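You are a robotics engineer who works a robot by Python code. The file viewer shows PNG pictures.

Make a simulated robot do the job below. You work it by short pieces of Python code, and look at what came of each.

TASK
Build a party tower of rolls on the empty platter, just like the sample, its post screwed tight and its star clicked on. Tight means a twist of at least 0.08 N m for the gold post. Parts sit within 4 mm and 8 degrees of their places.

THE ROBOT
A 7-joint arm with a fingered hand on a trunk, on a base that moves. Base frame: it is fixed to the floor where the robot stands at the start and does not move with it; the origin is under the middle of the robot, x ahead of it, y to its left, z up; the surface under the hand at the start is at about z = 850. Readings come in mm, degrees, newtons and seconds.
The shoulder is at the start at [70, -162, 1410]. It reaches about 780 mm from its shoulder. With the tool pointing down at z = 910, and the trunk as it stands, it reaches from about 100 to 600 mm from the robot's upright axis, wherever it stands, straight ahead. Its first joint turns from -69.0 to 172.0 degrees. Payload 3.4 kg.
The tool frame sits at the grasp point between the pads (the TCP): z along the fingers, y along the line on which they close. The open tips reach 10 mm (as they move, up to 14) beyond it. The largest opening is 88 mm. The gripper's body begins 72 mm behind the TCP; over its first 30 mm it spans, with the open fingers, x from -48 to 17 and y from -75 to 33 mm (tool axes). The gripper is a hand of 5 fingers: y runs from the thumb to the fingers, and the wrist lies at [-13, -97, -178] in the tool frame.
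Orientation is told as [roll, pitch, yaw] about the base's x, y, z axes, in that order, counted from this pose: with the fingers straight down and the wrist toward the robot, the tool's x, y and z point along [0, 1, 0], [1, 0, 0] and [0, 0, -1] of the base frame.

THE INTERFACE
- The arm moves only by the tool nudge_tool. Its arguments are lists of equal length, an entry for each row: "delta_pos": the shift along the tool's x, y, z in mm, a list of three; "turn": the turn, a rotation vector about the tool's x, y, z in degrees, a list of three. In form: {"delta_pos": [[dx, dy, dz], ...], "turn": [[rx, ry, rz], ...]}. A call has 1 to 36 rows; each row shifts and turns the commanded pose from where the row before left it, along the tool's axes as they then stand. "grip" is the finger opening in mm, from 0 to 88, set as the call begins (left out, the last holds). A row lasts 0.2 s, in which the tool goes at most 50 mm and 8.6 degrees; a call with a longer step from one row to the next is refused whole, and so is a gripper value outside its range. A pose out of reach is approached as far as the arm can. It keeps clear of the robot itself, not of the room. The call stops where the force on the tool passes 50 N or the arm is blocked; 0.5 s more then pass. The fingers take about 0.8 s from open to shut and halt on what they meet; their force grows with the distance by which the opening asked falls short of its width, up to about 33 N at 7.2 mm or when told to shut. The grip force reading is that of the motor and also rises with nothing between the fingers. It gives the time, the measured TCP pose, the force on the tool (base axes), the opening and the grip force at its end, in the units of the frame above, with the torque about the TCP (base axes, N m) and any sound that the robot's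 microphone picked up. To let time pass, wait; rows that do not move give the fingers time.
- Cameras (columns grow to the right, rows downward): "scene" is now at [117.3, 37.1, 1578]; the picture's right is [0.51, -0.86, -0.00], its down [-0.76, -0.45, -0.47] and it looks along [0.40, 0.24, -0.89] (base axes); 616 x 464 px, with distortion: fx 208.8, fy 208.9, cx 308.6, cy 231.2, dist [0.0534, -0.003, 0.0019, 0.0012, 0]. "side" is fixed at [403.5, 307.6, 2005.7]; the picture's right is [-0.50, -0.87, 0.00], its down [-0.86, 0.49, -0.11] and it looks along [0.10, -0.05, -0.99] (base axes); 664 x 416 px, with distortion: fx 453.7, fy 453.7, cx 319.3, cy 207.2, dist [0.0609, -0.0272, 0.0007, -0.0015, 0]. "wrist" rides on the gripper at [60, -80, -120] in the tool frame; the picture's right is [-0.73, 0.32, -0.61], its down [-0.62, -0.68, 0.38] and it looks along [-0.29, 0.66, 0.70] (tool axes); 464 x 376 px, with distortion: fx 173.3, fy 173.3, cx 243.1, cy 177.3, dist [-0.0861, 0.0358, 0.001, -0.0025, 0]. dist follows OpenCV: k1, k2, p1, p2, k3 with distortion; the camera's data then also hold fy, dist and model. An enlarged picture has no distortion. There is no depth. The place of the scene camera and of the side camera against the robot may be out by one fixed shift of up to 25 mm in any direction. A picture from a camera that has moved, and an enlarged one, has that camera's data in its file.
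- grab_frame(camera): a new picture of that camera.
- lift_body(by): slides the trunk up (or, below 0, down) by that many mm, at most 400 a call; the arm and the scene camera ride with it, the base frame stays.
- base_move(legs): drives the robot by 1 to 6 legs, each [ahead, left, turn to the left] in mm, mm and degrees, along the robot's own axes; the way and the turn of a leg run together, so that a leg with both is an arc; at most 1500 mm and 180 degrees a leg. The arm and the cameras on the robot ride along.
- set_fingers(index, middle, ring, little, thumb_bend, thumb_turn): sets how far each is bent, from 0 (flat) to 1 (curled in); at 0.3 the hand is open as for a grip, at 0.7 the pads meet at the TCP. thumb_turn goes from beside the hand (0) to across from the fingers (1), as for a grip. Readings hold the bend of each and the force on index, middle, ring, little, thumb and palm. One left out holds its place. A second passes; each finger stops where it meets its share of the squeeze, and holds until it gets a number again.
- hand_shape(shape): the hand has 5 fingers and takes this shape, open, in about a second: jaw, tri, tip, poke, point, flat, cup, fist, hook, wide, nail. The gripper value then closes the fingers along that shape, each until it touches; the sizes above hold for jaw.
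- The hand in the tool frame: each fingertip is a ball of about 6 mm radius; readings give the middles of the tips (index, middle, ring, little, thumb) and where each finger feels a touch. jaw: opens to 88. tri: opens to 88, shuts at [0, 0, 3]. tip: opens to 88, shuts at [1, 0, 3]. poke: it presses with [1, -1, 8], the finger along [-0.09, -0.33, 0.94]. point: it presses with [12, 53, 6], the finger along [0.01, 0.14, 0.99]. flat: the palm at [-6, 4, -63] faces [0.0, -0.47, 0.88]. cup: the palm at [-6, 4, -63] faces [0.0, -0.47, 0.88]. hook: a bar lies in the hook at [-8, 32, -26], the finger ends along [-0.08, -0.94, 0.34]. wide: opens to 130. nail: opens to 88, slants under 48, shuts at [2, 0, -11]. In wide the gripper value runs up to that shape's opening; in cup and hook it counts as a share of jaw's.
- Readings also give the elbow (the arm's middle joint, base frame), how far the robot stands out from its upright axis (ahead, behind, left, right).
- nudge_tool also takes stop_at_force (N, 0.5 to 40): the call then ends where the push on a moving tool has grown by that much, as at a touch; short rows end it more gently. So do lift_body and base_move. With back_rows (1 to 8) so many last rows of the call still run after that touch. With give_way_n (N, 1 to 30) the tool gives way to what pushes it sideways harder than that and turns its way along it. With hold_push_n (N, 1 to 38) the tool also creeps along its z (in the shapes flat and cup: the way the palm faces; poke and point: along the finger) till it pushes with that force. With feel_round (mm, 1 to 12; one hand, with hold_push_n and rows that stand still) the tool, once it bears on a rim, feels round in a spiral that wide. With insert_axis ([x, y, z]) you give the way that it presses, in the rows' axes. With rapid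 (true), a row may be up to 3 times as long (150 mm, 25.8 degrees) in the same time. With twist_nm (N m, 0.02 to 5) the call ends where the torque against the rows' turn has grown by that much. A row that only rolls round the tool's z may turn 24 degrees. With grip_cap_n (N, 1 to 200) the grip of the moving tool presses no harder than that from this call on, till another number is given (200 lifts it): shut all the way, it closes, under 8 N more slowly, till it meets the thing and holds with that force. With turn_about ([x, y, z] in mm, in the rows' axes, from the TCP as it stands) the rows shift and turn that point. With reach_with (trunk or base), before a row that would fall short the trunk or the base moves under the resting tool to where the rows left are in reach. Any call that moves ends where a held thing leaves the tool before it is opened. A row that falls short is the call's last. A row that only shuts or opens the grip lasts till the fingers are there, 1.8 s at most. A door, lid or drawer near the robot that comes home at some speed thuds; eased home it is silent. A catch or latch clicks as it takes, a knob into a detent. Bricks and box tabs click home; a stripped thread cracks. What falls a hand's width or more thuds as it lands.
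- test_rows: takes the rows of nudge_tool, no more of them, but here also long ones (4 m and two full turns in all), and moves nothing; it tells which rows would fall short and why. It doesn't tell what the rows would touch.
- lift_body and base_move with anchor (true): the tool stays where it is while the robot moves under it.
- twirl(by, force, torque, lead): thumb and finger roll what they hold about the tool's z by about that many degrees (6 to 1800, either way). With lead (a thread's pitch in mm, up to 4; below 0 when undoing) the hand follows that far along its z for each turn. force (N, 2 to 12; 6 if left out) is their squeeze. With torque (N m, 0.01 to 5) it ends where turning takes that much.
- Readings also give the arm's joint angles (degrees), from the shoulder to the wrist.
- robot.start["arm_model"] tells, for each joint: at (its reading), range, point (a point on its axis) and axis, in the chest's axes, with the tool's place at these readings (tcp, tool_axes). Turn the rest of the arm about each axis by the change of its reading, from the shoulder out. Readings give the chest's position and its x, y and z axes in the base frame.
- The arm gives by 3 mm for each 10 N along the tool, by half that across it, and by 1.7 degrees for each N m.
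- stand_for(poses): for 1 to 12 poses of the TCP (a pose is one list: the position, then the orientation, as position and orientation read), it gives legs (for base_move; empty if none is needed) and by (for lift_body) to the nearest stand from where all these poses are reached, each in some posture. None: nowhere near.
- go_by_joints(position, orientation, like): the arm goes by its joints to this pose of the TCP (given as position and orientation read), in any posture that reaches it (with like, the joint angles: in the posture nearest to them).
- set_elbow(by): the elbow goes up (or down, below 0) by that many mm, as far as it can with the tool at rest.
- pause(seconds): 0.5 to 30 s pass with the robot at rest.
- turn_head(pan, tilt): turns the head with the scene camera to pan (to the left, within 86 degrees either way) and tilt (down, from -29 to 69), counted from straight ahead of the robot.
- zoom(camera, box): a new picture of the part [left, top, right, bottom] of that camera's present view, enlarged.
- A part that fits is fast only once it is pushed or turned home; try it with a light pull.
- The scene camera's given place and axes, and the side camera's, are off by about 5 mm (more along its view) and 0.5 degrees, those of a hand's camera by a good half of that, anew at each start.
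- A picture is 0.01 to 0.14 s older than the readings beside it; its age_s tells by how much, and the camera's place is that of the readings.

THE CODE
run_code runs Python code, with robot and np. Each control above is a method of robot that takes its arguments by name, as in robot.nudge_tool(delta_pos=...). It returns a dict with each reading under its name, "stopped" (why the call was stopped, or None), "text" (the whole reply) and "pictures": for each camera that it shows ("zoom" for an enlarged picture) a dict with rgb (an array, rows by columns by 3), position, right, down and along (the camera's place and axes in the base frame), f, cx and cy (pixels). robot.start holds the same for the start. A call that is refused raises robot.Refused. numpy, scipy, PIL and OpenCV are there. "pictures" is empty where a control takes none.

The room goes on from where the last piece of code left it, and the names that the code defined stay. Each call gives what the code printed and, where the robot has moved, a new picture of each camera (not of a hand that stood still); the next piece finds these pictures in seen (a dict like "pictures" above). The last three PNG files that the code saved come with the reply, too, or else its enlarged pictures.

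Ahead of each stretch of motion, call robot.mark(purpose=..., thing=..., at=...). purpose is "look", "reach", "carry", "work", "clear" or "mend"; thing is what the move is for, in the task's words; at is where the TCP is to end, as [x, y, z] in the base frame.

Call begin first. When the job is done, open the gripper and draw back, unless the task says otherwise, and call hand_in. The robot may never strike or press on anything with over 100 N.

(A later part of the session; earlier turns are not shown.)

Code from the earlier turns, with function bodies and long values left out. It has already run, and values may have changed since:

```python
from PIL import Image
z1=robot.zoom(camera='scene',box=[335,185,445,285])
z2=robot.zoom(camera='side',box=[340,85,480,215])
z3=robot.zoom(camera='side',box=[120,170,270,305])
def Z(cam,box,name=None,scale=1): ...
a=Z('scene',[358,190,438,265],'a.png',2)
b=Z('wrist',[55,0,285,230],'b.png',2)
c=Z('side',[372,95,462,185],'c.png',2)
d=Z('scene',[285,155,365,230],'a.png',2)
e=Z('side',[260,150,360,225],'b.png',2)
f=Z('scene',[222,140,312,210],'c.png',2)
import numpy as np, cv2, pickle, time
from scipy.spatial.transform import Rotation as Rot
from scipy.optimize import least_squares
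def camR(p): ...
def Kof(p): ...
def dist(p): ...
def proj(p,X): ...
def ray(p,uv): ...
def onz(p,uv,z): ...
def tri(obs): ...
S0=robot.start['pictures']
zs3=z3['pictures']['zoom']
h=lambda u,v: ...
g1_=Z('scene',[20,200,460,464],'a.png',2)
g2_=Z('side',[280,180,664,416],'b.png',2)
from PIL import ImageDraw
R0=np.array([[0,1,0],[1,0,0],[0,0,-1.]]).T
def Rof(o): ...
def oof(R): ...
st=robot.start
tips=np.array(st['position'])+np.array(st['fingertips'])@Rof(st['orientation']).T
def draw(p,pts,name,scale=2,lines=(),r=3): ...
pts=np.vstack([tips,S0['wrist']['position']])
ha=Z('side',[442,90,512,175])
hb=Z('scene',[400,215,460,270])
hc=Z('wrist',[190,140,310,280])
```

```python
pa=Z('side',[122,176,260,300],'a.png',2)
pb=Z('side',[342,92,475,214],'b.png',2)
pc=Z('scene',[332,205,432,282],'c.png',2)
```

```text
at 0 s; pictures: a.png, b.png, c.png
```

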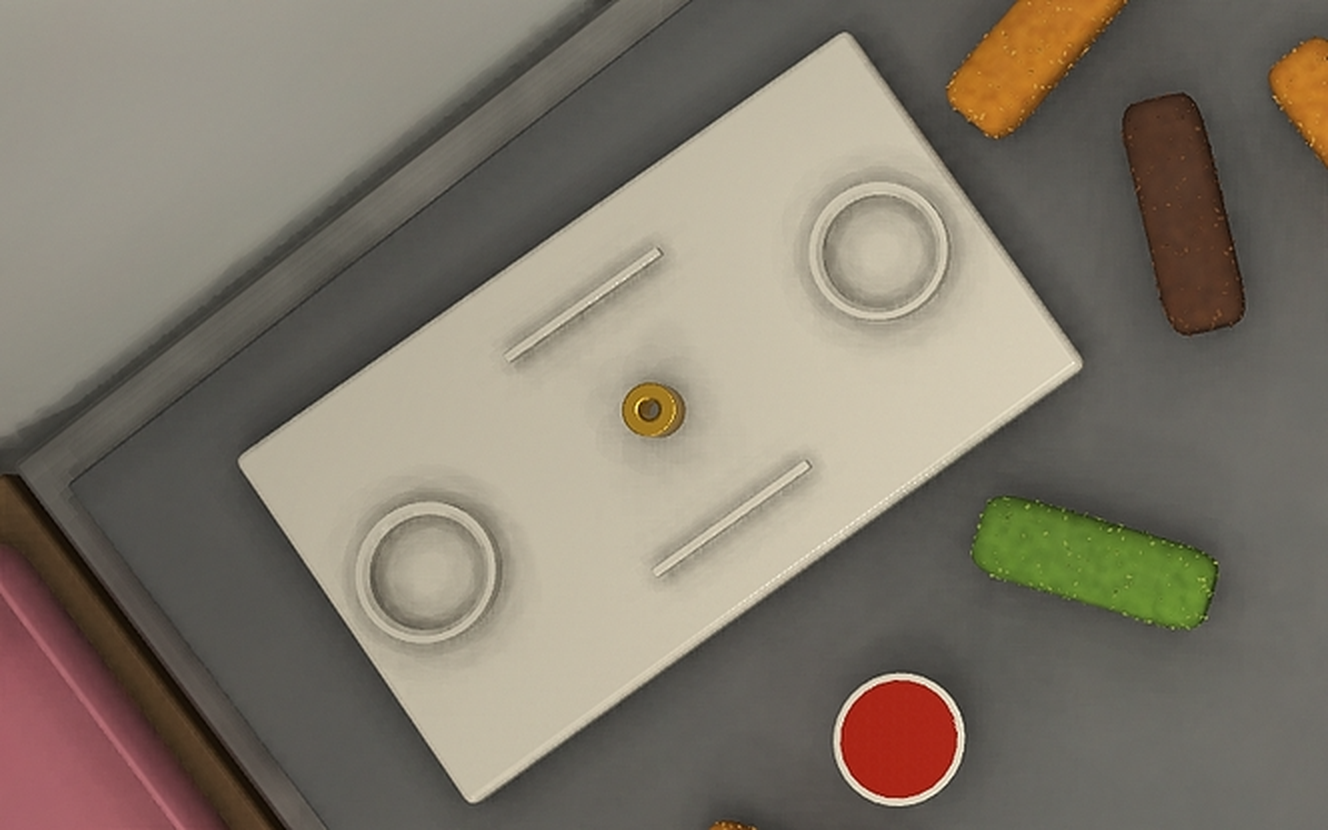

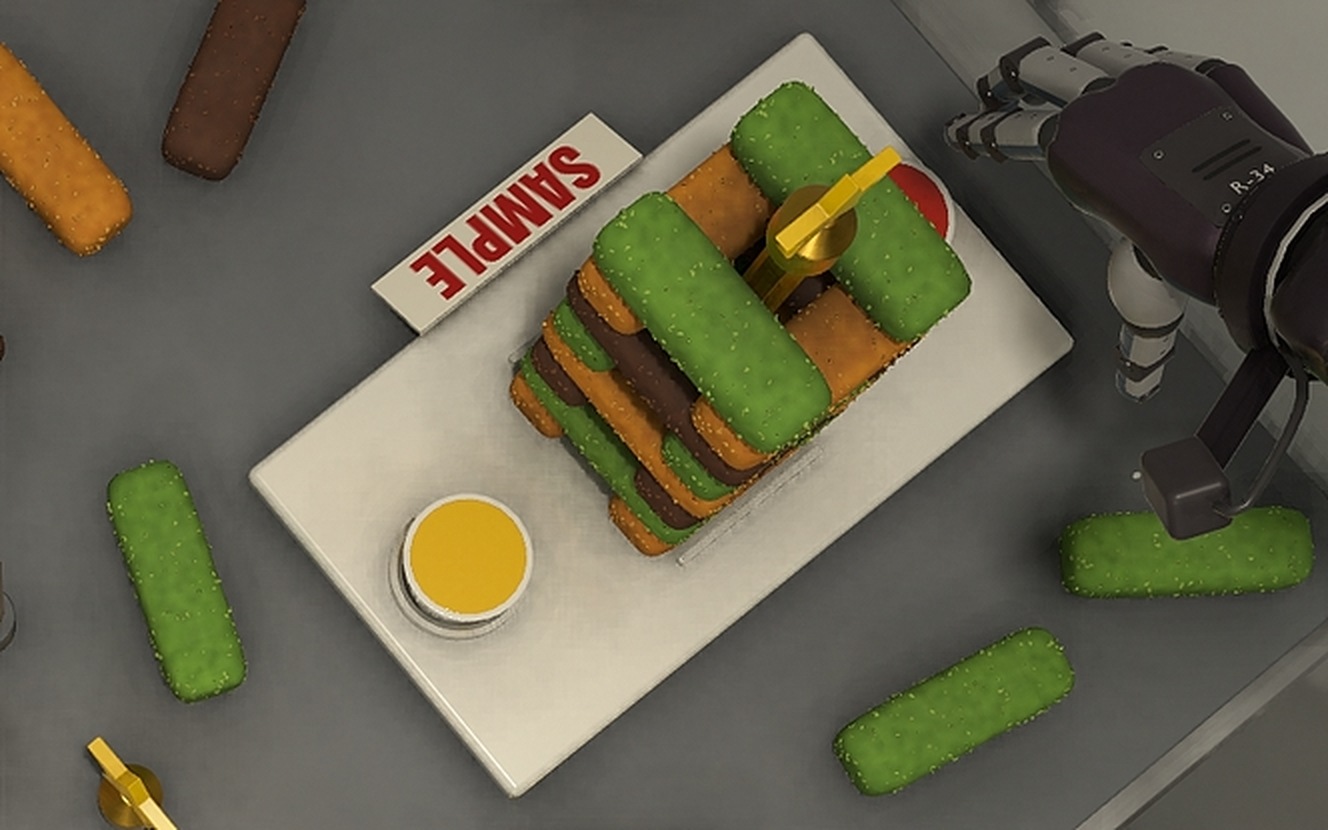

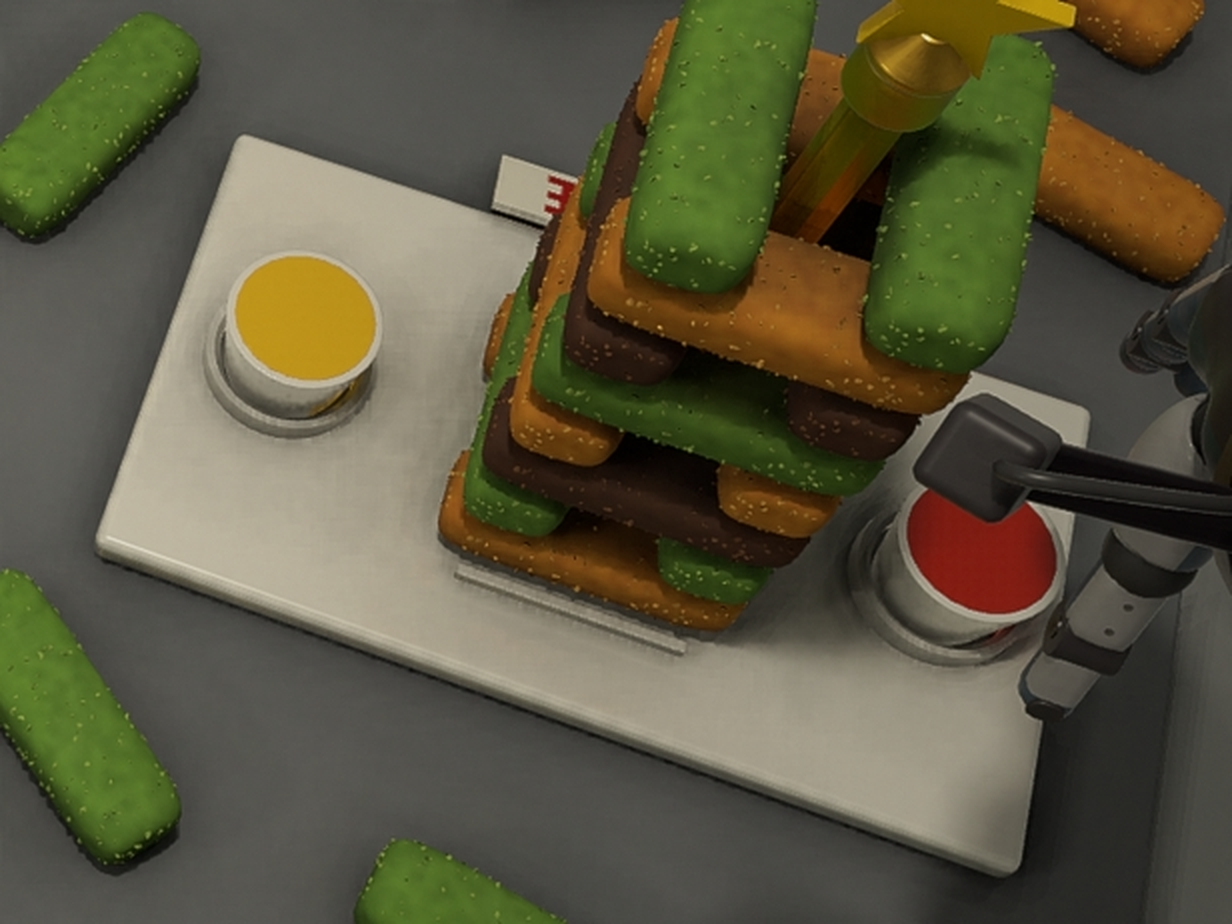

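```python
pd_=Z('wrist',[0,70,240,270],'a.png',2.6)
pe=Z('wrist',[130,0,290,130],'b.png',2)
pf=Z('wrist',[0,230,210,376],'c.png',2)
```

```text
at 0 s; pictures: a.png, b.png, c.png
```

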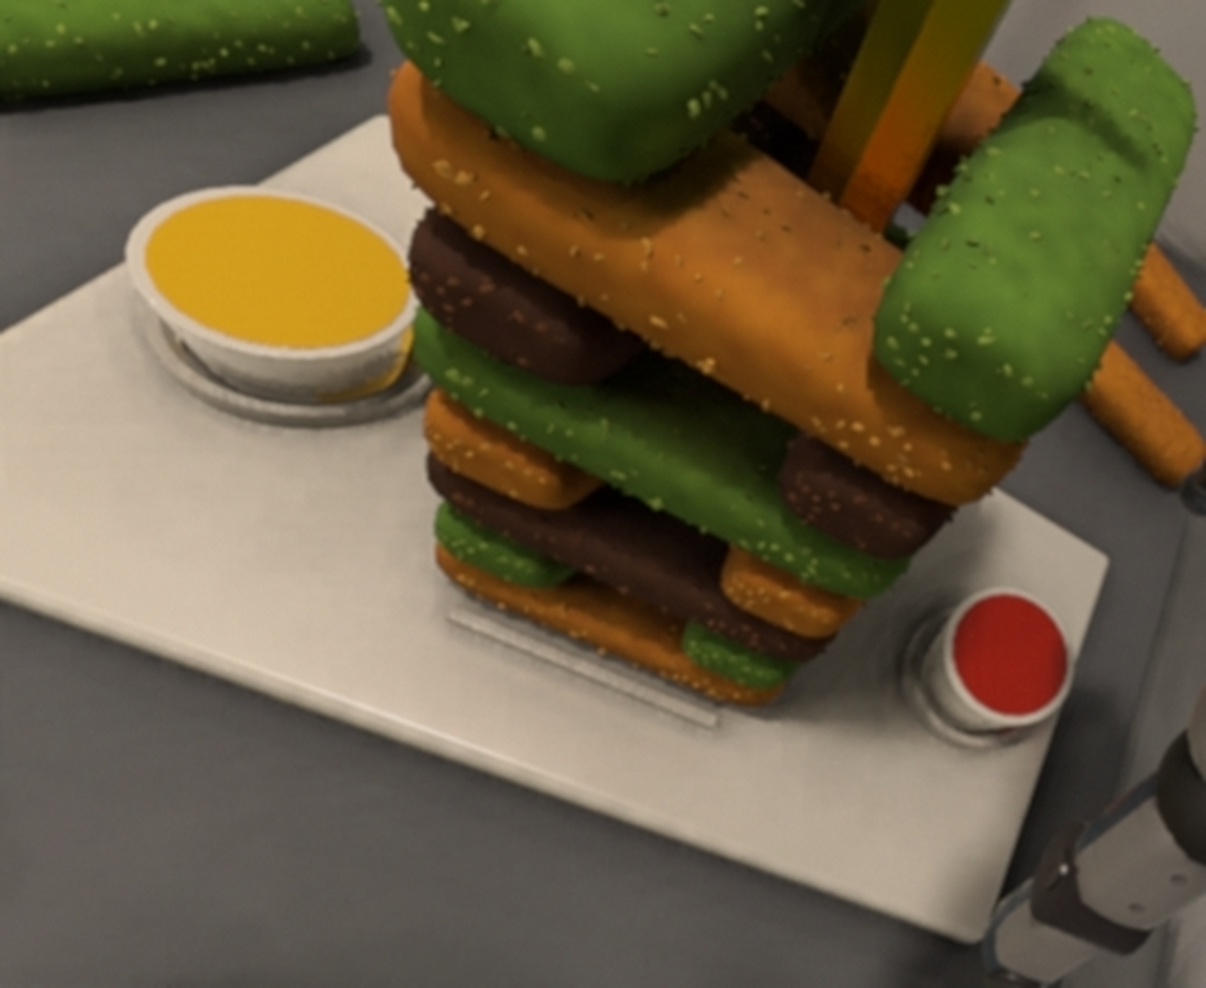

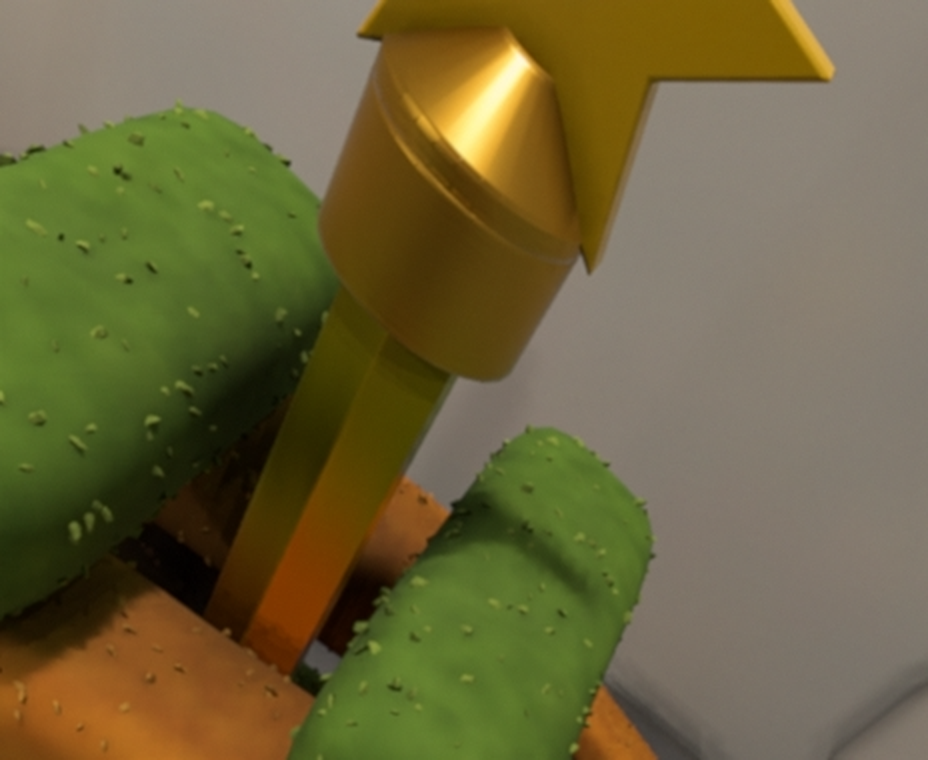

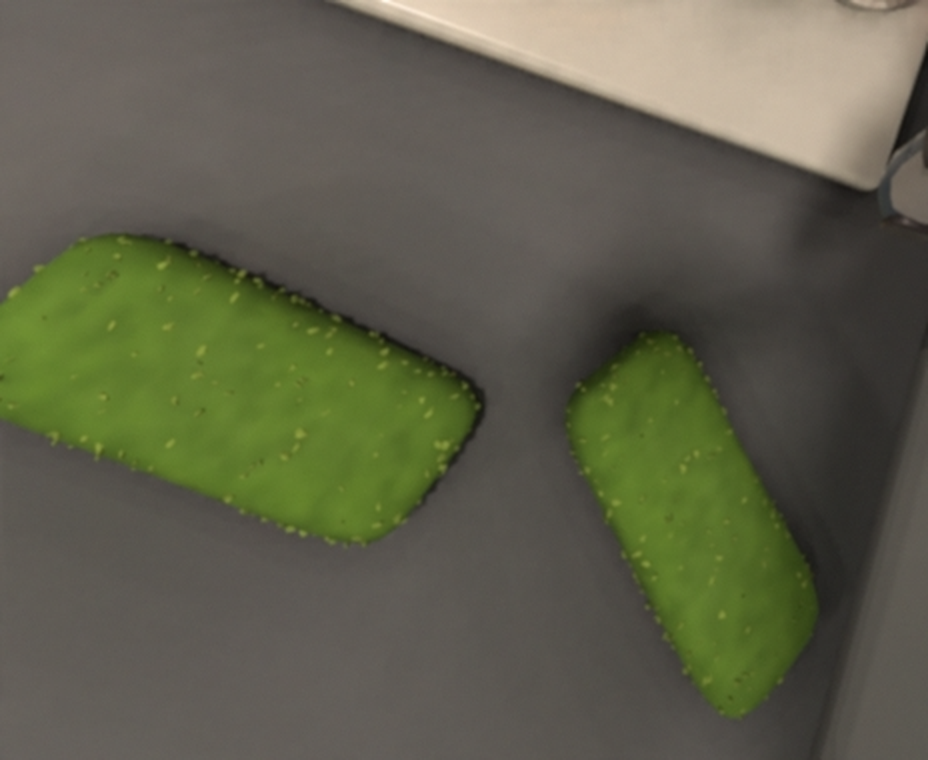

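```python
def hs(u,v,s=2): return ((u+.5)/s-.5,(v+.5)/s-.5)
CAL={'side':np.zeros(6),'scene':np.zeros(6),'wrist':np.zeros(6),'shift':np.zeros(3)}
def fix(p,cam,cal=None):
    cal=cal or CAL; q=dict(p); R=camR(p); v=cal[cam]
    R2=Rot.from_rotvec(np.radians(v[:3])).as_matrix()@R
    q['right'],q['down'],q['along']=R2
    q['position']=np.array(p['position'])+R.T@v[3:]+(cal['shift'] if cam!='wrist' else 0)
    return q
OBS=[]  # (cam,pic,name,uv,sigma px)
def ob(cam,p,s,sig=1.2,**k):
    p={a_:b_ for a_,b_ in p.items() if a_!='rgb'}
    for n,uv in k.items(): OBS.append((cam,p,n,np.array(hs(*uv,s)),sig))
ob('side',pa,2,A_FL=(238,461),A_FR=(846,32),A_NR=(1082,363),A_NL=(471,802),A_ringL=(426.5,572),A_ringR=(879,251),A_sock=(649.5,409.5),A_ribFL=(507,359),A_ribFR=(659,251),A_ribNL=(655,573),A_ribNR=(808,464),red=(899,739))
ob('scene',f,2,A_FL=(354,123),A_FR=(1045,359),A_NR=(836,695),A_NL=(105,420),A_ringL=(315,279),A_ringR=(842,464),A_sock=(570,355),A_ribFL=(558,254),A_ribFR=(735,312),A_ribNL=(409,447),A_ribNR=(593,512),red=(338,684))
ob('side',pb,2,B_FL=(249,476),B_FR=(806,32),B_NR=(1074,343),B_NL=(514,796),B_yel=(468,556),B_ribNL=(680,563),B_ribNR=(821,450),sign=(371,287))
ob('scene',pc,2,B_FL=(241,135),B_FR=(1090,410),B_NR=(1017,872),B_NL=(96,543),B_yel=(305,319),B_red=(982,552),B_ribNL=(457,569),B_ribNR=(685,645),sign=(502,156))
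ob('wrist',pd_,2.6,B_FL=(384,115),B_FR=(1109,557),B_NR=(975,941),B_yel=(277,270),B_red=(1010,655),B_ribNL=(450,614),B_ribNR=(717,719))
ob('scene',d,2,post=(677,87),postsh=(674,124),holder=(613,588),star=(528,732),yel=(754,220))
ob('side',e,2,post=(623,163),postsh=(624,177),holder=(646,364),star=(881,629))
ob('scene',a,2,sR=(891,200),sL=(680,137),sT=(819,119))
ob('side',c,2,sR=(899,178),sL=(745,309),sT=(843,221))
ob('wrist',pe,2,sR=(833,73),sig=2)
ob('side',ha,2,sig=3,T0_4=(682,575),T0_0=(424,205))
ob('scene',hb,2,sig=3,T0_4=(428,808),T0_0=(562,328))
ob('wrist',hc,2,sig=4,T0_4=(230,668),T0_0=(434,158),T0_1=(484,198))
FIXED={'T0_%d'%i:tips[i] for i in range(5)}
pyel=Z('side',[250,118,290,152]); m=(pyel['rgb'][...,0].astype(int)-pyel['rgb'][...,2]>110)&(pyel['rgb'][...,1]>130); n_,lab,stt,cen=cv2.connectedComponentsWithStats(m.astype(np.uint8)); k=1+np.argmax(stt[1:,4]); print(cen[k],stt[k]); ob('side',pyel,1,yel=tuple(cen[k]))
PAR=dict(Ax=606,Ay=558,Ah=6.4,Bx=527,By=-27,Bh=10,z0=862,a=137,b=77,ring=101,hring=7,rib=47,ribl=33,hrib=3,hsock=15,hdip=32,px=581,py=235,pz=1090,psh=1076,phz=870,zdip=885)
FREE=['red','yel','sign','star','sR','sL','sT']
def points(P,F):
    out=dict(FIXED); out.update(F)
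    for k in 'AB':
        t=np.radians(P[k+'h']); U=np.array([np.cos(t),np.sin(t),0]); V=np.array([-np.sin(t),np.cos(t),0]); O=np.array([P[k+'x'],P[k+'y'],P['z0']]); W=np.array([0,0,1.])
        for n,su,sv in (('FL',1,1),('FR',1,-1),('NL',-1,1),('NR',-1,-1)):
            out[k+'_'+n]=O+su*P['b']*U+sv*P['a']*V-W*1
            out[k+'_rib'+n]=O+su*P['rib']*U+sv*P['ribl']*V+W*P['hrib']
        out[k+'_ringL']=O+P['ring']*V+W*P['hring']; out[k+'_ringR']=O-P['ring']*V+W*P['hring']
        out[k+'_yel']=O+P['ring']*V+W*P['hdip']; out[k+'_red']=O-P['ring']*V+W*P['hdip']; out[k+'_sock']=O+W*P['hsock']
    out['post']=np.array([P['px'],P['py'],P['pz']]);out['postsh']=np.array([P['px'],P['py'],P['psh']]);out['holder']=np.array([P['px'],P['py'],P['phz']])
    return out
FP={n:tri([(p,uv) for cam,p,nn,uv,s in OBS if nn==n])[0] for n in FREE}
def BA(show=True):
    global CAL,PAR,FP,PT
    pk=list(PAR); fk=list(FP)
    def un(x):
        cal={'side':x[:6],'scene':x[6:12],'wrist':x[12:18],'shift':x[18:21]}
        return cal,dict(zip(pk,x[21:21+len(pk)])),dict(zip(fk,x[21+len(pk):].reshape(-1,3)))
    def res(x,det=False):
        cal,P,F=un(x); pt=points(P,F); r=[]; cache={}
        for cam,p,n,uv,s in OBS:
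            if id(p) not in cache: cache[id(p)]=fix(p,cam,cal)
            r.append((proj(cache[id(p)],pt[n])[0]-uv)/s)
        if det: return r
        r+= [cal['side']/[.5,.5,.5,4,4,7],cal['scene']/[.5,.5,.5,4,4,7],cal['wrist']/[.3,.3,.3,3,3,4],cal['shift']/12]
        r.append([(F['red'][2]-P['zdip'])/.5,(F['yel'][2]-P['zdip'])/.5,(F['sR'][2]-F['sL'][2])/1.])
        return np.concatenate(r)
    x0=np.concatenate([CAL['side'],CAL['scene'],CAL['wrist'],CAL['shift'],list(PAR.values()),np.ravel(list(FP.values()))])
    s=least_squares(res,x0,loss='soft_l1',f_scale=2); CAL,PAR,FP=un(s.x); PT=points(PAR,FP)
    sd=np.sqrt(np.diag(np.linalg.pinv(s.jac.T@s.jac)))
    if show:
        print(CAL); print({k:(round(v,1),round(sd[21+i],1)) for i,(k,v) in enumerate(PAR.items())}); print(FP)
        for (cam,p,n,uv,sg),r in zip(OBS,res(s.x,True)):
            if np.linalg.norm(r)>1.3: print(cam,n,r*sg)
BA()
```

```text
[316.18 207.97] [  214   109   205   199 31958]
{'side': array([-0.31, -0.23,  0.07,  2.77,  0.21, -0.39]), 'scene': array([ 0.01, -0.36,  0.24, -0.69, -1.66,  3.87]), 'wrist': array([ 0.28, -0.21,  0.14,  6.34,  1.34, -0.2 ]), 'shift': array([-1.01, -5.13, -1.96])}
{'Ax': (np.float64(604.4), np.float64(3.3)), 'Ay': (np.float64(543.6), np.float64(5.3)), 'Ah': (np.float64(6.3), np.float64(0.3)), 'Bx': (np.float64(523.2), np.float64(1.3)), 'By': (np.float64(-35.0), np.float64(0.9)), 'Bh': (np.float64(9.0), np.float64(0.2)), 'z0': (np.float64(873.7), np.float64(2.8)), 'a': (np.float64(136.3), np.float64(1.2)), 'b': (np.float64(77.4), np.float64(0.7)), 'ring': (np.float64(100.5), np.float64(0.9)), 'hring': (np.float64(8.5), np.float64(0.9)), 'rib': (np.float64(48.4), np.float64(0.5)), 'ribl': (np.float64(34.0), np.float64(0.4)), 'hrib': (np.float64(4.6), np.float64(0.6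)), 'hsock': (np.float64(15.1), np.float64(1.1)), 'hdip': (np.float64(32.0), np.float64(1.0)), 'px': (np.float64(579.1), np.float64(2.1)), 'py': (np.float64(224.6), np.float64(2.7)), 'pz': (np.float64(1096.7), np.float64(1.8)), 'psh': (np.float64(1084.2), np.float64(1.8)), 'phz': (np.float64(880.7), np.float64(3.0)), 'zdip': (np.float64(895.8), np.float64(3.0))}
{'red': array([454.19, 519.41, 895.77]), 'yel': array([730.46, 252.04, 895.9 ]), 'sign': array([618.39,  34.89, 867.27]), 'star': array([496.69, 211.7 , 916.27]), 'sR': array([ 527.1 ,  -56.86, 1130.65]), 'sL': array([ 519.12,  -13.41, 1131.16]), 'sT': array([ 522.49,  -34.61, 1148.58])}
scene A_NR [-1.04 -1.4 ]
scene B_red [-0.2  -2.42]
scene B_ribNR [0.13 1.75]
wrist B_NR [1.53 0.31]
wrist B_yel [2.07 0.5 ]
wrist B_ribNR [-0.91  1.37]
side T0_0 [2.7  3.79]
at 0 s; pictures: 023_zoom.png
```

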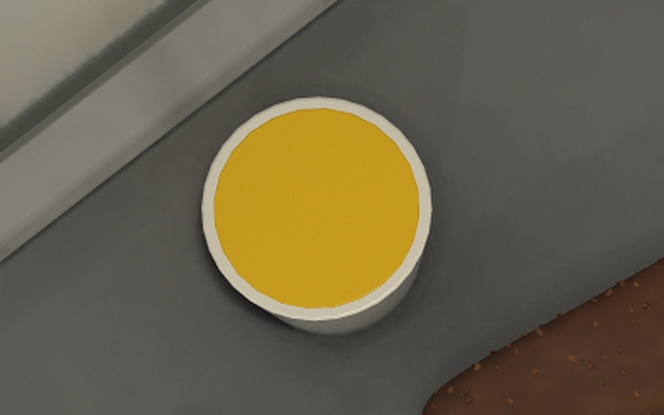

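```python
def sq_pts(L,W,H,n=3.2,m=8,N=(48,41)):
    th=np.linspace(0,2*np.pi,N[0],endpoint=False); ph=np.linspace(-np.pi/2,np.pi/2,N[1])
    sp=lambda v,e:np.sign(v)*np.abs(v)**e
    T,Pp=np.meshgrid(th,ph); rr=sp(np.cos(Pp),2/m)
    return np.c_[(L/2*sp(np.sin(Pp),2/m)).ravel(),(W/2*rr*sp(np.cos(T),2/n)).ravel(),(H/2*rr*sp(np.sin(T),2/n)).ravel()]
def Rz(a): 
    a=np.radians(a); return np.array([[np.cos(a),-np.sin(a),0],[np.sin(a),np.cos(a),0],[0,0,1]])
def colmask(rgb,col):
    im=cv2.GaussianBlur(rgb,(0,0),0.8); hsv=cv2.cvtColor(im,cv2.COLOR_RGB2HSV).astype(int); H,S,V=hsv[...,0],hsv[...,1],hsv[...,2]
    if col=='g': m=(H>28)&(H<65)&(S>95)&(V>22)
    elif col=='o': m=(H>9)&(H<21)&(S>150)&(V>50)
    else: m=((H<13)|(H>170))&(S>62)&(S<185)&(V>18)&(V<130)
    return m.astype(np.uint8)
def zoom_at(cam,X,half,base=None):
    p=fix(base or robot.grab_frame(camera=cam)['pictures'][cam],cam)
    pts=np.array(X)+half*np.array([[1,0,0],[-1,0,0],[0,1,0],[0,-1,0],[0,0,.5],[0,0,-.5]])
    uv=proj(p,pts); lo=uv.min(0); hi=uv.max(0); Hh,Ww=p['rgb'].shape[:2]
    box=[int(max(0,lo[0])),int(max(0,lo[1])),int(min(Ww,hi[0]+1)),int(min(Hh,hi[1]+1))]
    return robot.zoom(camera=cam,box=box)['pictures']['zoom']
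def outline(p,cam,X,col,k=None):
    q=fix(p,cam); m=colmask(p['rgb'],col); ppm=q['f']/np.dot(np.array(X)-q['position'],q['along'])
    k=k or max(3,int(ppm*4)|1); ker=cv2.getStructuringElement(cv2.MORPH_ELLIPSE,(k,k))
    m=cv2.morphologyEx(m,cv2.MORPH_CLOSE,np.ones((3,3),np.uint8)); 
    cs,_=cv2.findContours(m,cv2.RETR_EXTERNAL,cv2.CHAIN_APPROX_NONE); m=np.zeros_like(m); cv2.drawContours(m,cs,-1,1,-1)
    m=cv2.morphologyEx(m,cv2.MORPH_OPEN,ker)
    cs,_=cv2.findContours(m,cv2.RETR_EXTERNAL,cv2.CHAIN_APPROX_NONE); uv=proj(q,X)[0]
    cs=[c_ for c_ in cs if len(c_)>40]
    c_=max(cs,key=lambda c_:cv2.pointPolygonTest(c_,(float(uv[0]),float(uv[1])),True))
    return c_[:,0,:].astype(float),ppm
DIRS=np.array([[np.cos(t),np.sin(t)] for t in np.linspace(0,2*np.pi,72,endpoint=False)])
init=dict(o1=(379,54),o2=(404,75),o3=(316,113),o4=(249,180),o5=(296,197),o6=(212,312),g1=(337,177),g2=(403,225),g3=(451,196),g4=(486,173),g5=(256,260),g6=(235,365),b1=(346,101),b2=(294,147),b3=(269,207),b4=(254,337))
sideF=fix(S0['side'],'side'); ROLL={}; RV={}
for n,uv in init.items():
    X=onz(sideF,uv,875); RV[n]=[]
    for cam in ('side','scene'):
        if cam=='scene' and n in('o2','b2'): continue
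        p=zoom_at(cam,X,62,S0[cam]); c_,ppm=outline(p,cam,X,n[0]); RV[n].append((cam,p,c_,ppm))
    cam,p,c_,ppm=RV[n][0]; w=onz(fix(p,cam),c_,875)[:,:2]; (cx,cy),(w1,w2),an=cv2.minAreaRect(w.astype(np.float32))
    if w1<w2: an+=90; w1,w2=w2,w1
    ROLL[n]=np.array([cx,cy,875,an%180]); print(n,ROLL[n],round(w1,1),round(w2,1))
def rres(pose,pts,views):
    W_=pts@Rz(pose[3]).T+pose[:3]; r=[]
    for cam,p,c_,ppm in views:
        uv=proj(fix(p,cam),W_); r.append(((uv@DIRS.T).max(0)-(c_@DIRS.T).max(0)-.5)/ppm)
    return np.concatenate(r)
names=[n for n in ROLL if len(RV[n])==2 and n not in('g4',)]
def res(x):
    pts=sq_pts(*x[:5],N=(32,21)); return np.concatenate([rres(x[5+4*i:9+4*i],pts,RV[n]) for i,n in enumerate(names)])
s=least_squares(res,np.r_[84,28,22,3.2,8,np.concatenate([ROLL[n] for n in names])],loss='soft_l1',f_scale=.5,max_nfev=15,diff_step=1e-4)
SH=s.x[:5]; print('shape',SH)
for i,n in enumerate(names):
    ROLL[n]=s.x[5+4*i:9+4*i]; print(n,ROLL[n],round(rres(ROLL[n],sq_pts(*SH),RV[n]).std(),2))
Image.new('RGB',(8,8)).save('a.png')
```

```text
o1 [ 783.17 -101.09  875.     74.3 ] 92.1 35.6
o2 [ 700.68 -128.38  875.     82.8 ] 93.7 33.8
o3 [726.35 118.96 875.     8.93] 92.2 32.8
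o4 [658.59 350.63 875.   110.28] 89.4 32.6
o5 [561.46 269.68 875.     6.86] 90.3 31.2
o6 [419.63 581.91 875.    33.02] 90.3 32.6
g1 [556.41 155.87 875.   168.56] 90.9 32.1
g2 [370.82  71.8  875.    60.56] 91.4 31.8
g3 [372.03 -69.44 875.    88.24] 93.5 31.7
g4 [ 379.88 -175.07  875.     62.84] 94.8 32.6
g5 [476.28 430.73 875.    43.8 ] 90.5 31.7
g6 [282.45 590.8  875.     3.33] 90.2 33.6
b1 [717.12  36.56 875.   127.31] 93.4 31.5
b2 [675.32 210.21 875.    90.2 ] 90.0 32.9
b3 [572.72 339.7  875.   164.06] 90.3 31.8
b4 [315.4  523.5  875.    16.48] 89.7 32.5
code10:4: RuntimeWarning: divide by zero encountered in power
  sp=lambda v,e:np.sign(v)*np.abs(v)**e
code10:4: RuntimeWarning: invalid value encountered in multiply
  sp=lambda v,e:np.sign(v)*np.abs(v)**e
shape [89.2  31.56 26.13  2.93  5.78]
o1 [ 783.11 -100.39  875.48   74.29] 0.2
o3 [725.86 118.86 875.4    8.92] 0.18
o4 [658.36 350.79 875.61 110.53] 0.14
o5 [561.08 269.8  875.     7.25] 0.15
o6 [419.28 581.75 875.27  32.85] 0.19
g1 [556.14 155.83 874.7  168.41] 0.19
g2 [371.05  72.18 875.33  60.79] 0.15
g3 [372.01 -68.78 875.39  88.48] 0.18
g5 [475.92 430.59 874.73  44.29] 0.14
g6 [282.73 590.83 874.93   2.93] 0.14
b1 [716.81  37.15 875.13 127.51] 0.27
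b3 [572.47 339.98 875.21 164.18] 0.17
b4 [315.37 523.62 874.89  16.43] 0.14
at 0 s; pictures: a.png
```

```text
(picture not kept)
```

```python
SP=sq_pts(*SH,N=(32,21))
def fitroll(pose,views,z=None,pts=None):
    pts=SP if pts is None else pts
    if z is None: s=least_squares(lambda x:rres(x,pts,views),pose,loss='soft_l1',f_scale=.4); x=s.x
    else:
        s=least_squares(lambda x:rres(np.array([x[0],x[1],z,x[2]]),pts,views),np.array(pose)[[0,1,3]],loss='soft_l1',f_scale=.4); x=np.array([s.x[0],s.x[1],z,s.x[2]])
    return x,round(float(np.median(np.abs(s.fun))),2)
for n in ('o2','b2','g4'):
    ROLL[n],e_=fitroll(ROLL[n],RV[n],875.2); print(n,ROLL[n],e_)
def frame(k):
    t=np.radians(PAR[k+'h']); return np.array([PAR[k+'x'],PAR[k+'y'],PAR['z0']]),np.array([np.cos(t),np.sin(t),0]),np.array([-np.sin(t),np.cos(t),0])
O,U,V=frame('B')
for sg in (1,-1):
    X=O+sg*28*V+[0,0,7.5*26]; vs=[]
    for cam,p in (('side',c),('scene',a),('wrist',b)):
        c_,ppm=outline(p,cam,X+[0,0,0],'g'); vs.append((cam,p,c_,ppm))
    x,e_=fitroll(np.r_[X,PAR['Bh']],vs); print(x,e_,(x[:3]-O)@U,(x[:3]-O)@V,x[2]-O[2])
def hull(q,pose,pts=None):
    uv=proj(q,(SP if pts is None else pts)@Rz(pose[3]).T+pose[:3]); return cv2.convexHull(uv.astype(np.float32))[:,0,:]
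def overlay(p,cam,poses,name,scale=2,pts=()):
    q=fix(p,cam); im=Image.fromarray(p['rgb']).resize((int(p['rgb'].shape[1]*scale),int(p['rgb'].shape[0]*scale)),Image.LANCZOS); A=np.array(im)
    cover=np.zeros(A.shape[:2],np.uint8)
    for pose in sorted(poses,key=lambda x:-x[2]):
        hh=(((hull(q,pose)+.5)*scale-.5)*16).astype(np.int32); L=np.zeros_like(cover); cv2.polylines(L,[hh],True,1,1,cv2.LINE_8,4)
        A[(L>0)&(cover==0)]=(255,0,255); cv2.fillPoly(cover,[hh],1,cv2.LINE_8,4)
    if len(pts):
        for u,v in (proj(q,pts)+.5)*scale-.5: cv2.circle(A,(int(round(u)),int(round(v))),3,(0,255,255),1)
    Image.fromarray(A).save(name)
def tower(k,d=28,hh=26,n=8):
    O,U,V=frame(k); out=[]
    for l in range(n):
        for sg in (1,-1):
            out.append(np.r_[O+sg*d*(U if l%2==0 else V)+[0,0,(l+.5)*hh],PAR[k+'h']+(90 if l%2==0 else 0)])
    return out
```

```text
o2 [ 700.54 -127.88  875.2    82.68] 0.07
b2 [675.33 210.57 875.2   90.36] 0.11
g4 [ 380.11 -174.55  875.2    62.88] 0.27
[ 519.06   -6.91 1059.35    9.17] 0.25 0.2891905634226406 28.39479436471807 185.6050343242424
[ 527.55  -63.43 1059.74    8.37] 0.34 -0.20654920054799142 -28.759961390835503 185.99898512599577
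at 0 s; pictures: none, as the robot has not moved
```

```python
T=tower('B',28.5,24.8)
overlay(a,'scene',T,'a.png'); overlay(b,'wrist',T,'b.png'); overlay(c,'side',T,'c.png')
```

```text
at 0 s; pictures: a.png, b.png, c.png
```

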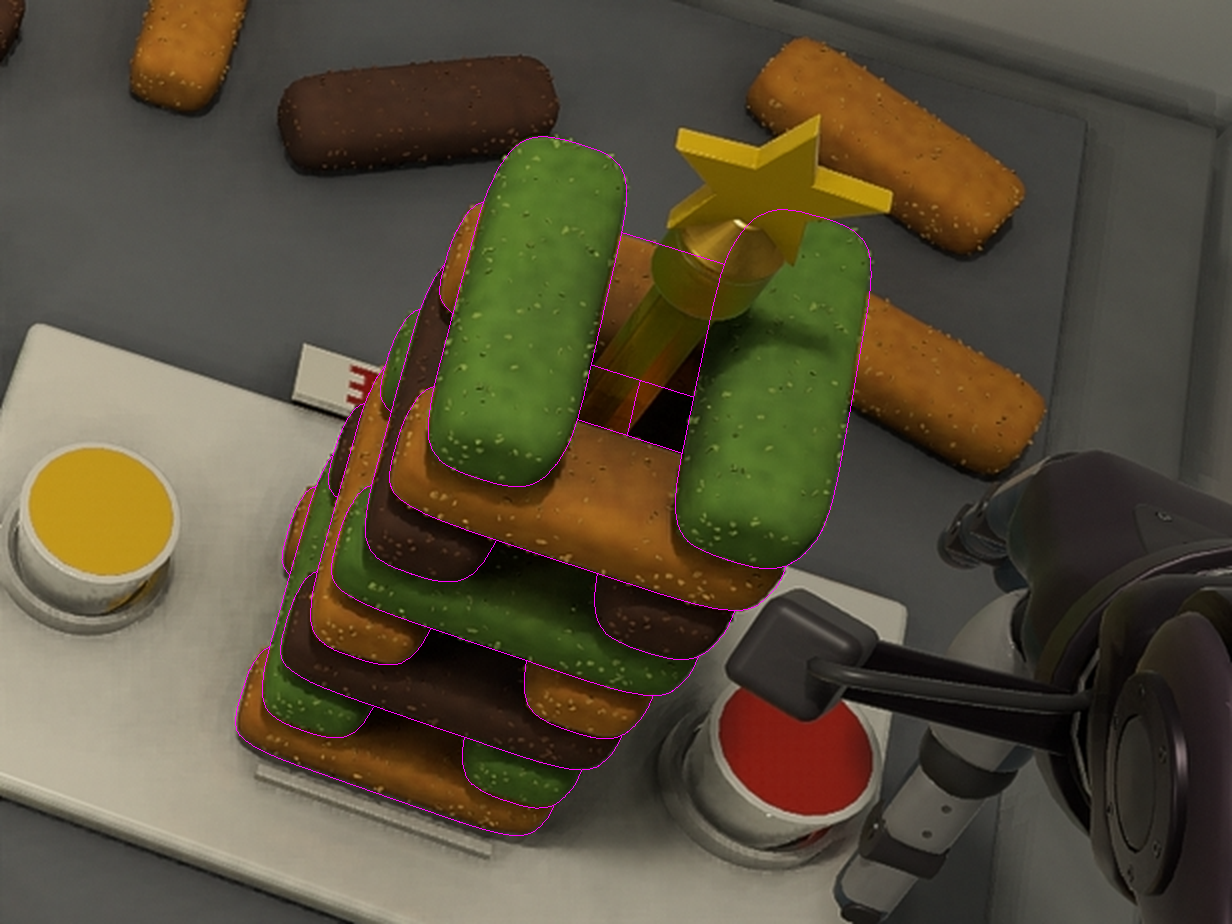

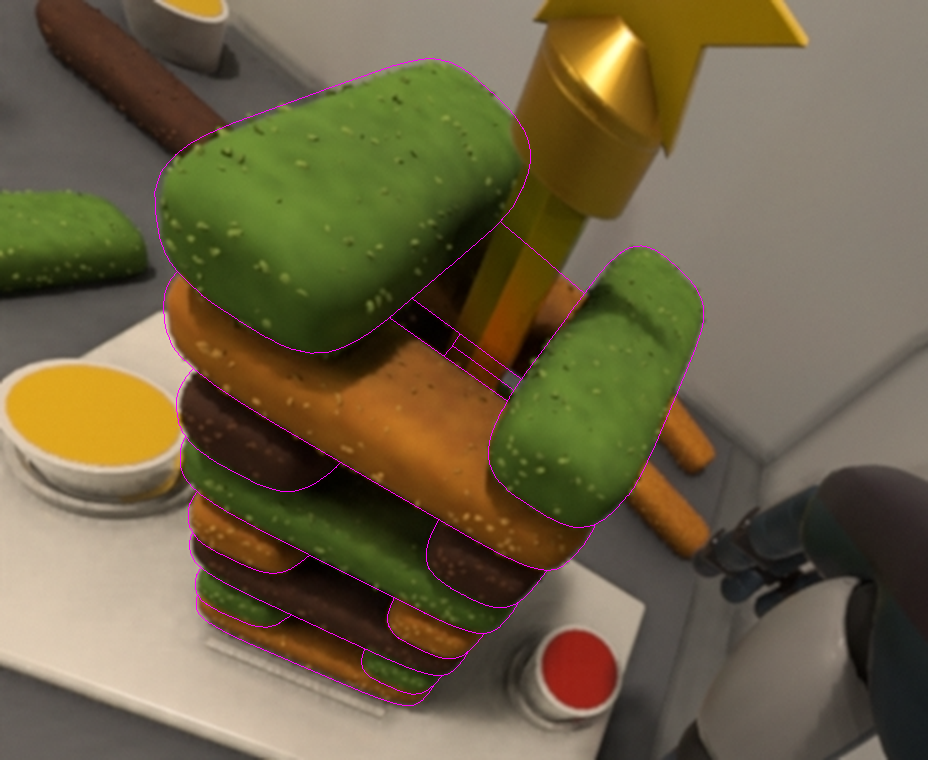

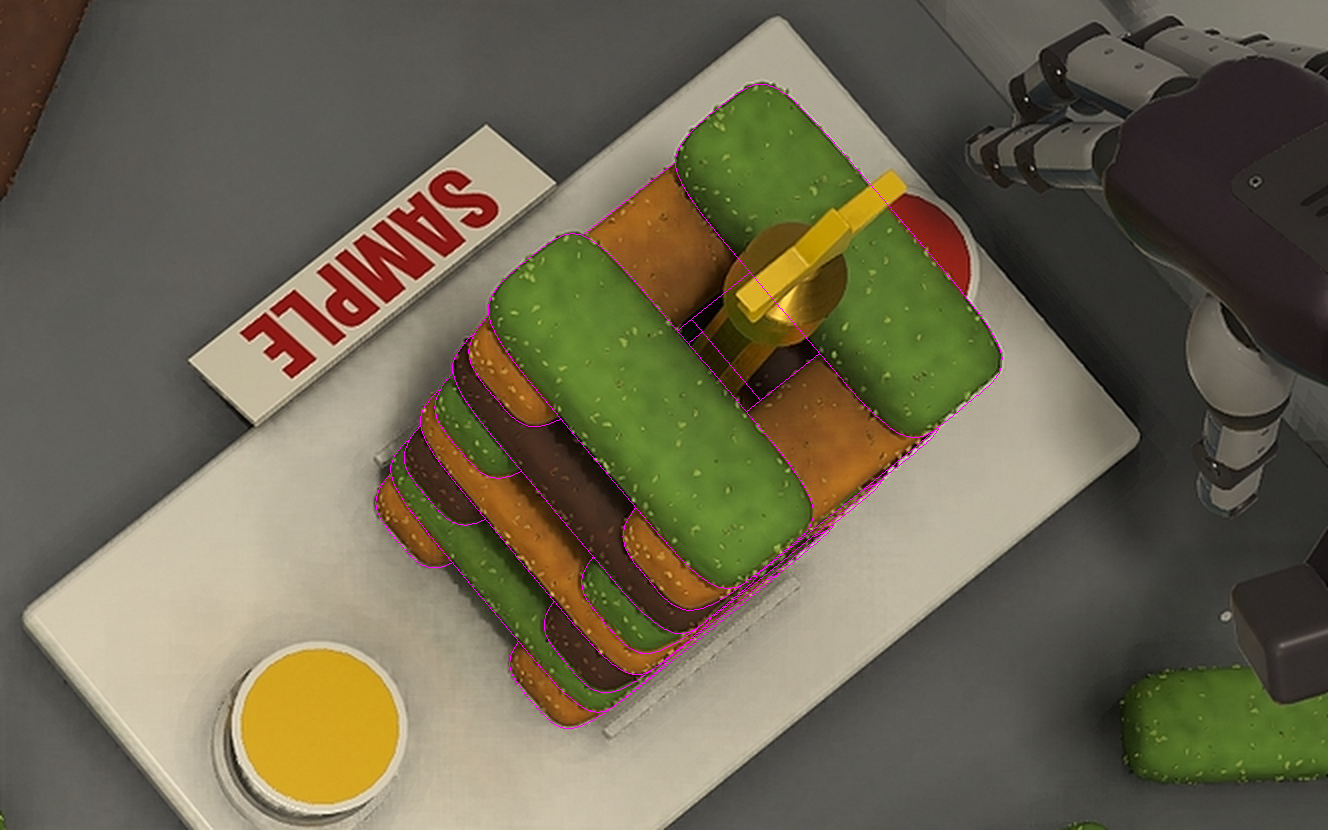

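```python
AM=robot.start['arm_model']; Q0=np.array(AM['at']); QR=np.array(AM['range']); AP=np.array(AM['point']); AX=np.array(AM['axis']); AX/=np.linalg.norm(AX,axis=1,keepdims=True)
TCP0=np.array(AM['tcp']); TA=np.array(AM['tool_axes']).T
def rod(a,t):
    K=np.array([[0,-a[2],a[1]],[a[2],0,-a[0]],[-a[1],a[0],0]]); return np.eye(3)+np.sin(t)*K+(1-np.cos(t))*K@K
def fk(q):
    R=np.eye(3); t=np.zeros(3); P=[];A=[]
    for i in range(7):
        P.append(R@AP[i]+t); A.append(R@AX[i]); Ri=rod(AX[i],np.radians(q[i]-Q0[i])); t=t+R@(AP[i]-Ri@AP[i]); R=R@Ri
    return R@TCP0+t,R@TA,np.array(P),np.array(A)
print(fk(np.zeros(7)))
r=robot.test_rows(delta_pos=[[0,-100,0],[0,0,100]],turn=[[0,0,0],[0,0,0]]); print(r)
O,U,V=frame('A')
ps=[list(O+28.5*U+[0,0,14])+[0,0,6.3],list(O+28.5*V+[0,0,40])+[0,0,96.3],list(O+[0,0,240])+[0,0,50],list(O+100*V+[0,0,20])+[0,0,50]]
print(robot.stand_for(poses=[[float(v) for v in p] for p in ps]))
for n in ROLL:
    yaw=(ROLL[n][3]-90+45)%180-45
    print(n,ROLL[n],round(yaw),robot.stand_for(poses=[[float(v) for v in ROLL[n][:3]]+[0,0,float(yaw)]])['text'])
```

```text
(array([  40.31, -148.24, -770.08]), array([[-0. ,  0.8, -0.6],
       [ 1. , -0. , -0. ],
       [-0. , -0.6, -0.8]]), array([[  69.5 ,  -93.3 ,    0.1 ],
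       [  69.5 , -159.9 ,    0.2 ],
       [  69.49, -159.98,  -92.43],
       [  98.16, -160.31, -308.67],
       [  69.68, -160.4 , -392.19],
       [  69.8 , -160.59, -569.7 ],
       [  69.82, -160.68, -624.68]]), array([[ 0., -1.,  0.],
       [-1., -0., -0.],
       [ 0., -0., -1.],
       [ 0., -1.,  0.],
       [ 0., -0., -1.],
       [ 0., -1.,  0.],
       [ 0., -0., -1.]]))
{'stopped': None, 'text': 'every row is in reach\nfingertips at the last pose, as now bent (base frame): [[436.0, -122.0, 922.0], [437.0, -136.0, 921.0], [437.0, -150.0, 924.0], [435.0, -163.0, 940.0], [337.0, -127.0, 923.0]]', 'every row is in reach': '', 'fingertips at the last pose, as now bent (base frame)': [[436.0, -122.0, 922.0], [437.0, -136.0, 921.0], [437.0, -150.0, 924.0], [435.0, -163.0, 940.0], [337.0, -127.0, 923.0]], 'pictures': {}}
{'stopped': None, 'text': 'legs: [[225.0, 375.0, 0.0]]\nby: -200.0', 'legs': [[225.0, 375.0, 0.0]], 'by': -200.0, 'pictures': {}}
o1 [ 783.11 -100.39  875.48   74.29] -16 legs: [[225.0, 75.0, 0.0]]
by: -200.0
o2 [ 700.54 -127.88  875.2    82.68] -7 legs: [[150.0, 0.0, 0.0]]
by: -100.0
o3 [725.86 118.86 875.4    8.92] 99 legs: [[225.0, 75.0, 0.0], [0.0, 0.0, 15.0]]
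by: -200.0
o4 [658.36 350.79 875.61 110.53] 21 legs: [[225.0, 225.0, 0.0]]
by: -100.0
o5 [561.08 269.8  875.     7.25] 97 legs: [[150.0, 150.0, 0.0]]
by: -200.0
o6 [419.28 581.75 875.27  32.85] 123 legs: [[225.0, 300.0, 0.0]]
by: -200.0
g1 [556.14 155.83 874.7  168.41] 78 legs: [[75.0, 75.0, 0.0]]
by: -200.0
g2 [371.05  72.18 875.33  60.79] -29 legs: [[0.0, 75.0, 0.0]]
by: 0.0
g3 [372.01 -68.78 875.39  88.48] -2 legs: []
by: 0.0
g4 [ 380.11 -174.55  875.2    62.88] -27 legs: []
by: 0.0
g5 [475.92 430.59 874.73  44.29] 134 legs: [[225.0, 225.0, 0.0]]
by: -200.0
g6 [282.73 590.83 874.93   2.93] 93 legs: [[0.0, 300.0, 0.0]]
by: -200.0
b1 [716.81  37.15 875.13 127.51] 38 legs: [[150.0, 75.0, 0.0]]
by: -200.0
b2 [675.33 210.57 875.2   90.36] 0 legs: [[150.0, 150.0, 0.0]]
by: -200.0
b3 [572.47 339.98 875.21 164.18] 74 legs: [[150.0, 150.0, 0.0]]
by: -200.0
b4 [315.37 523.62 874.89  16.43] 106 legs: [[75.0, 225.0, 0.0]]
by: -200.0
at 0 s; pictures: scene, wrist, side
```

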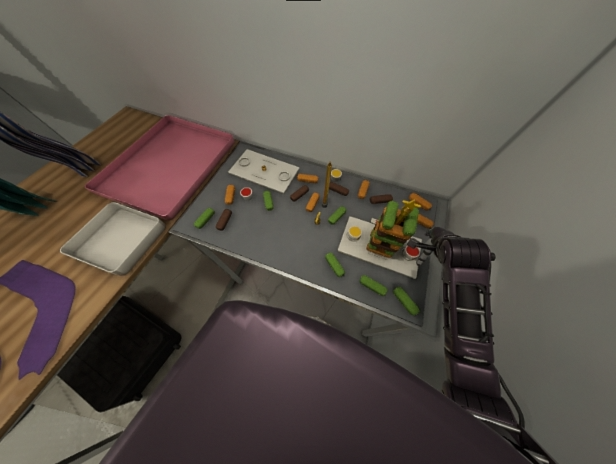

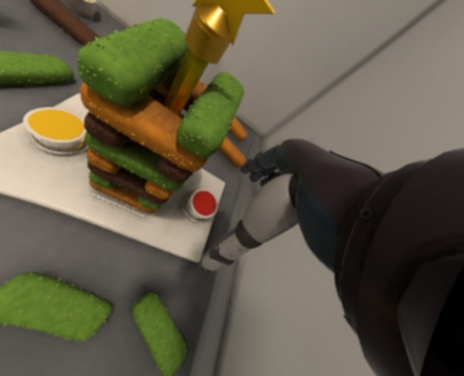

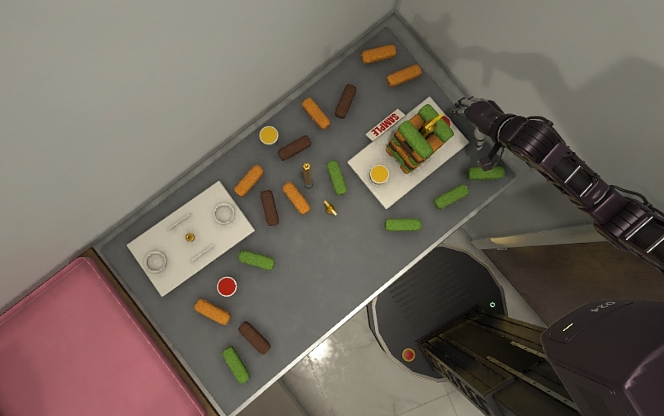

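```python
G1=fix(g1_,'scene'); G2=fix(g2_,'side')
print('chest top-left-front',tri([(G1,h(555,492)),(G2,h(1195,720))]))
def ony(p,uv,y):
    d_=ray(p,uv); t=(y-p['position'][1])/d_[:,1]; return (p['position']+d_*t[:,None]).squeeze()
for y in (80,100,120): print(y,ony(G2,[h(910,545),h(1195,720),h(1040,800),h(960,655)],y))
print('label',ony(G2,[h(1000,515),h(1120,445),h(1120,416)],0),ony(G2,[h(1120,416)],-100))
tb=onz(G1,[h(390,270),h(1170,570),h(1203,175),h(590,8)],860); print('table',tb)
print('legs',onz(G1,[h(593,418),h(958,570)],0), onz(G1,[h(455,302),h(1080,552)],790))
print('floor wall',onz(G2,[h(640,172),h(705,248),h(925,515)],0))
w1=Z('side',[330,0,664,210],'a.png',2)
w2=Z('scene',[400,150,616,464],'b.png',2)
w3=Z('scene',[120,215,300,345],'c.png',2)
```

```text
chest top-left-front (array([ 112.3 ,   72.97, 1473.43]), [0.41, 0.41])
80 [[ 155.68   80.   1345.58]
 [ 120.66   80.   1489.5 ]
 [  32.78   80.   1318.09]
 [ 101.68   80.   1327.28]]
100 [[ 177.95  100.   1405.39]
 [ 146.12  100.   1536.24]
 [  66.21  100.   1380.4 ]
 [ 128.86  100.   1388.76]]
120 [[ 200.22  120.   1465.21]
 [ 171.57  120.   1582.98]
 [  99.65  120.   1442.71]
 [ 156.03  120.   1450.23]]
label [[ 106.28    0.   1238.34]
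 [ 159.04    0.   1377.91]
 [ 172.85    0.   1390.44]] [  96.89 -100.   1186.01]
table [[ 177.95  674.41  860.  ]
 [ 339.99 -292.98  860.  ]
 [ 873.62 -199.93  860.  ]
 [ 697.77  768.4   860.  ]]
legs [[ 209.9   675.87    0.  ]
 [ 359.42 -266.92    0.  ]] [[ 193.98  621.42  790.  ]
 [ 327.59 -230.05  790.  ]]
floor wall [[ 207.3  -323.75    0.  ]
 [  86.15 -344.2     0.  ]
 [-324.37 -405.44    0.  ]]
at 0 s; pictures: a.png, b.png, c.png
```

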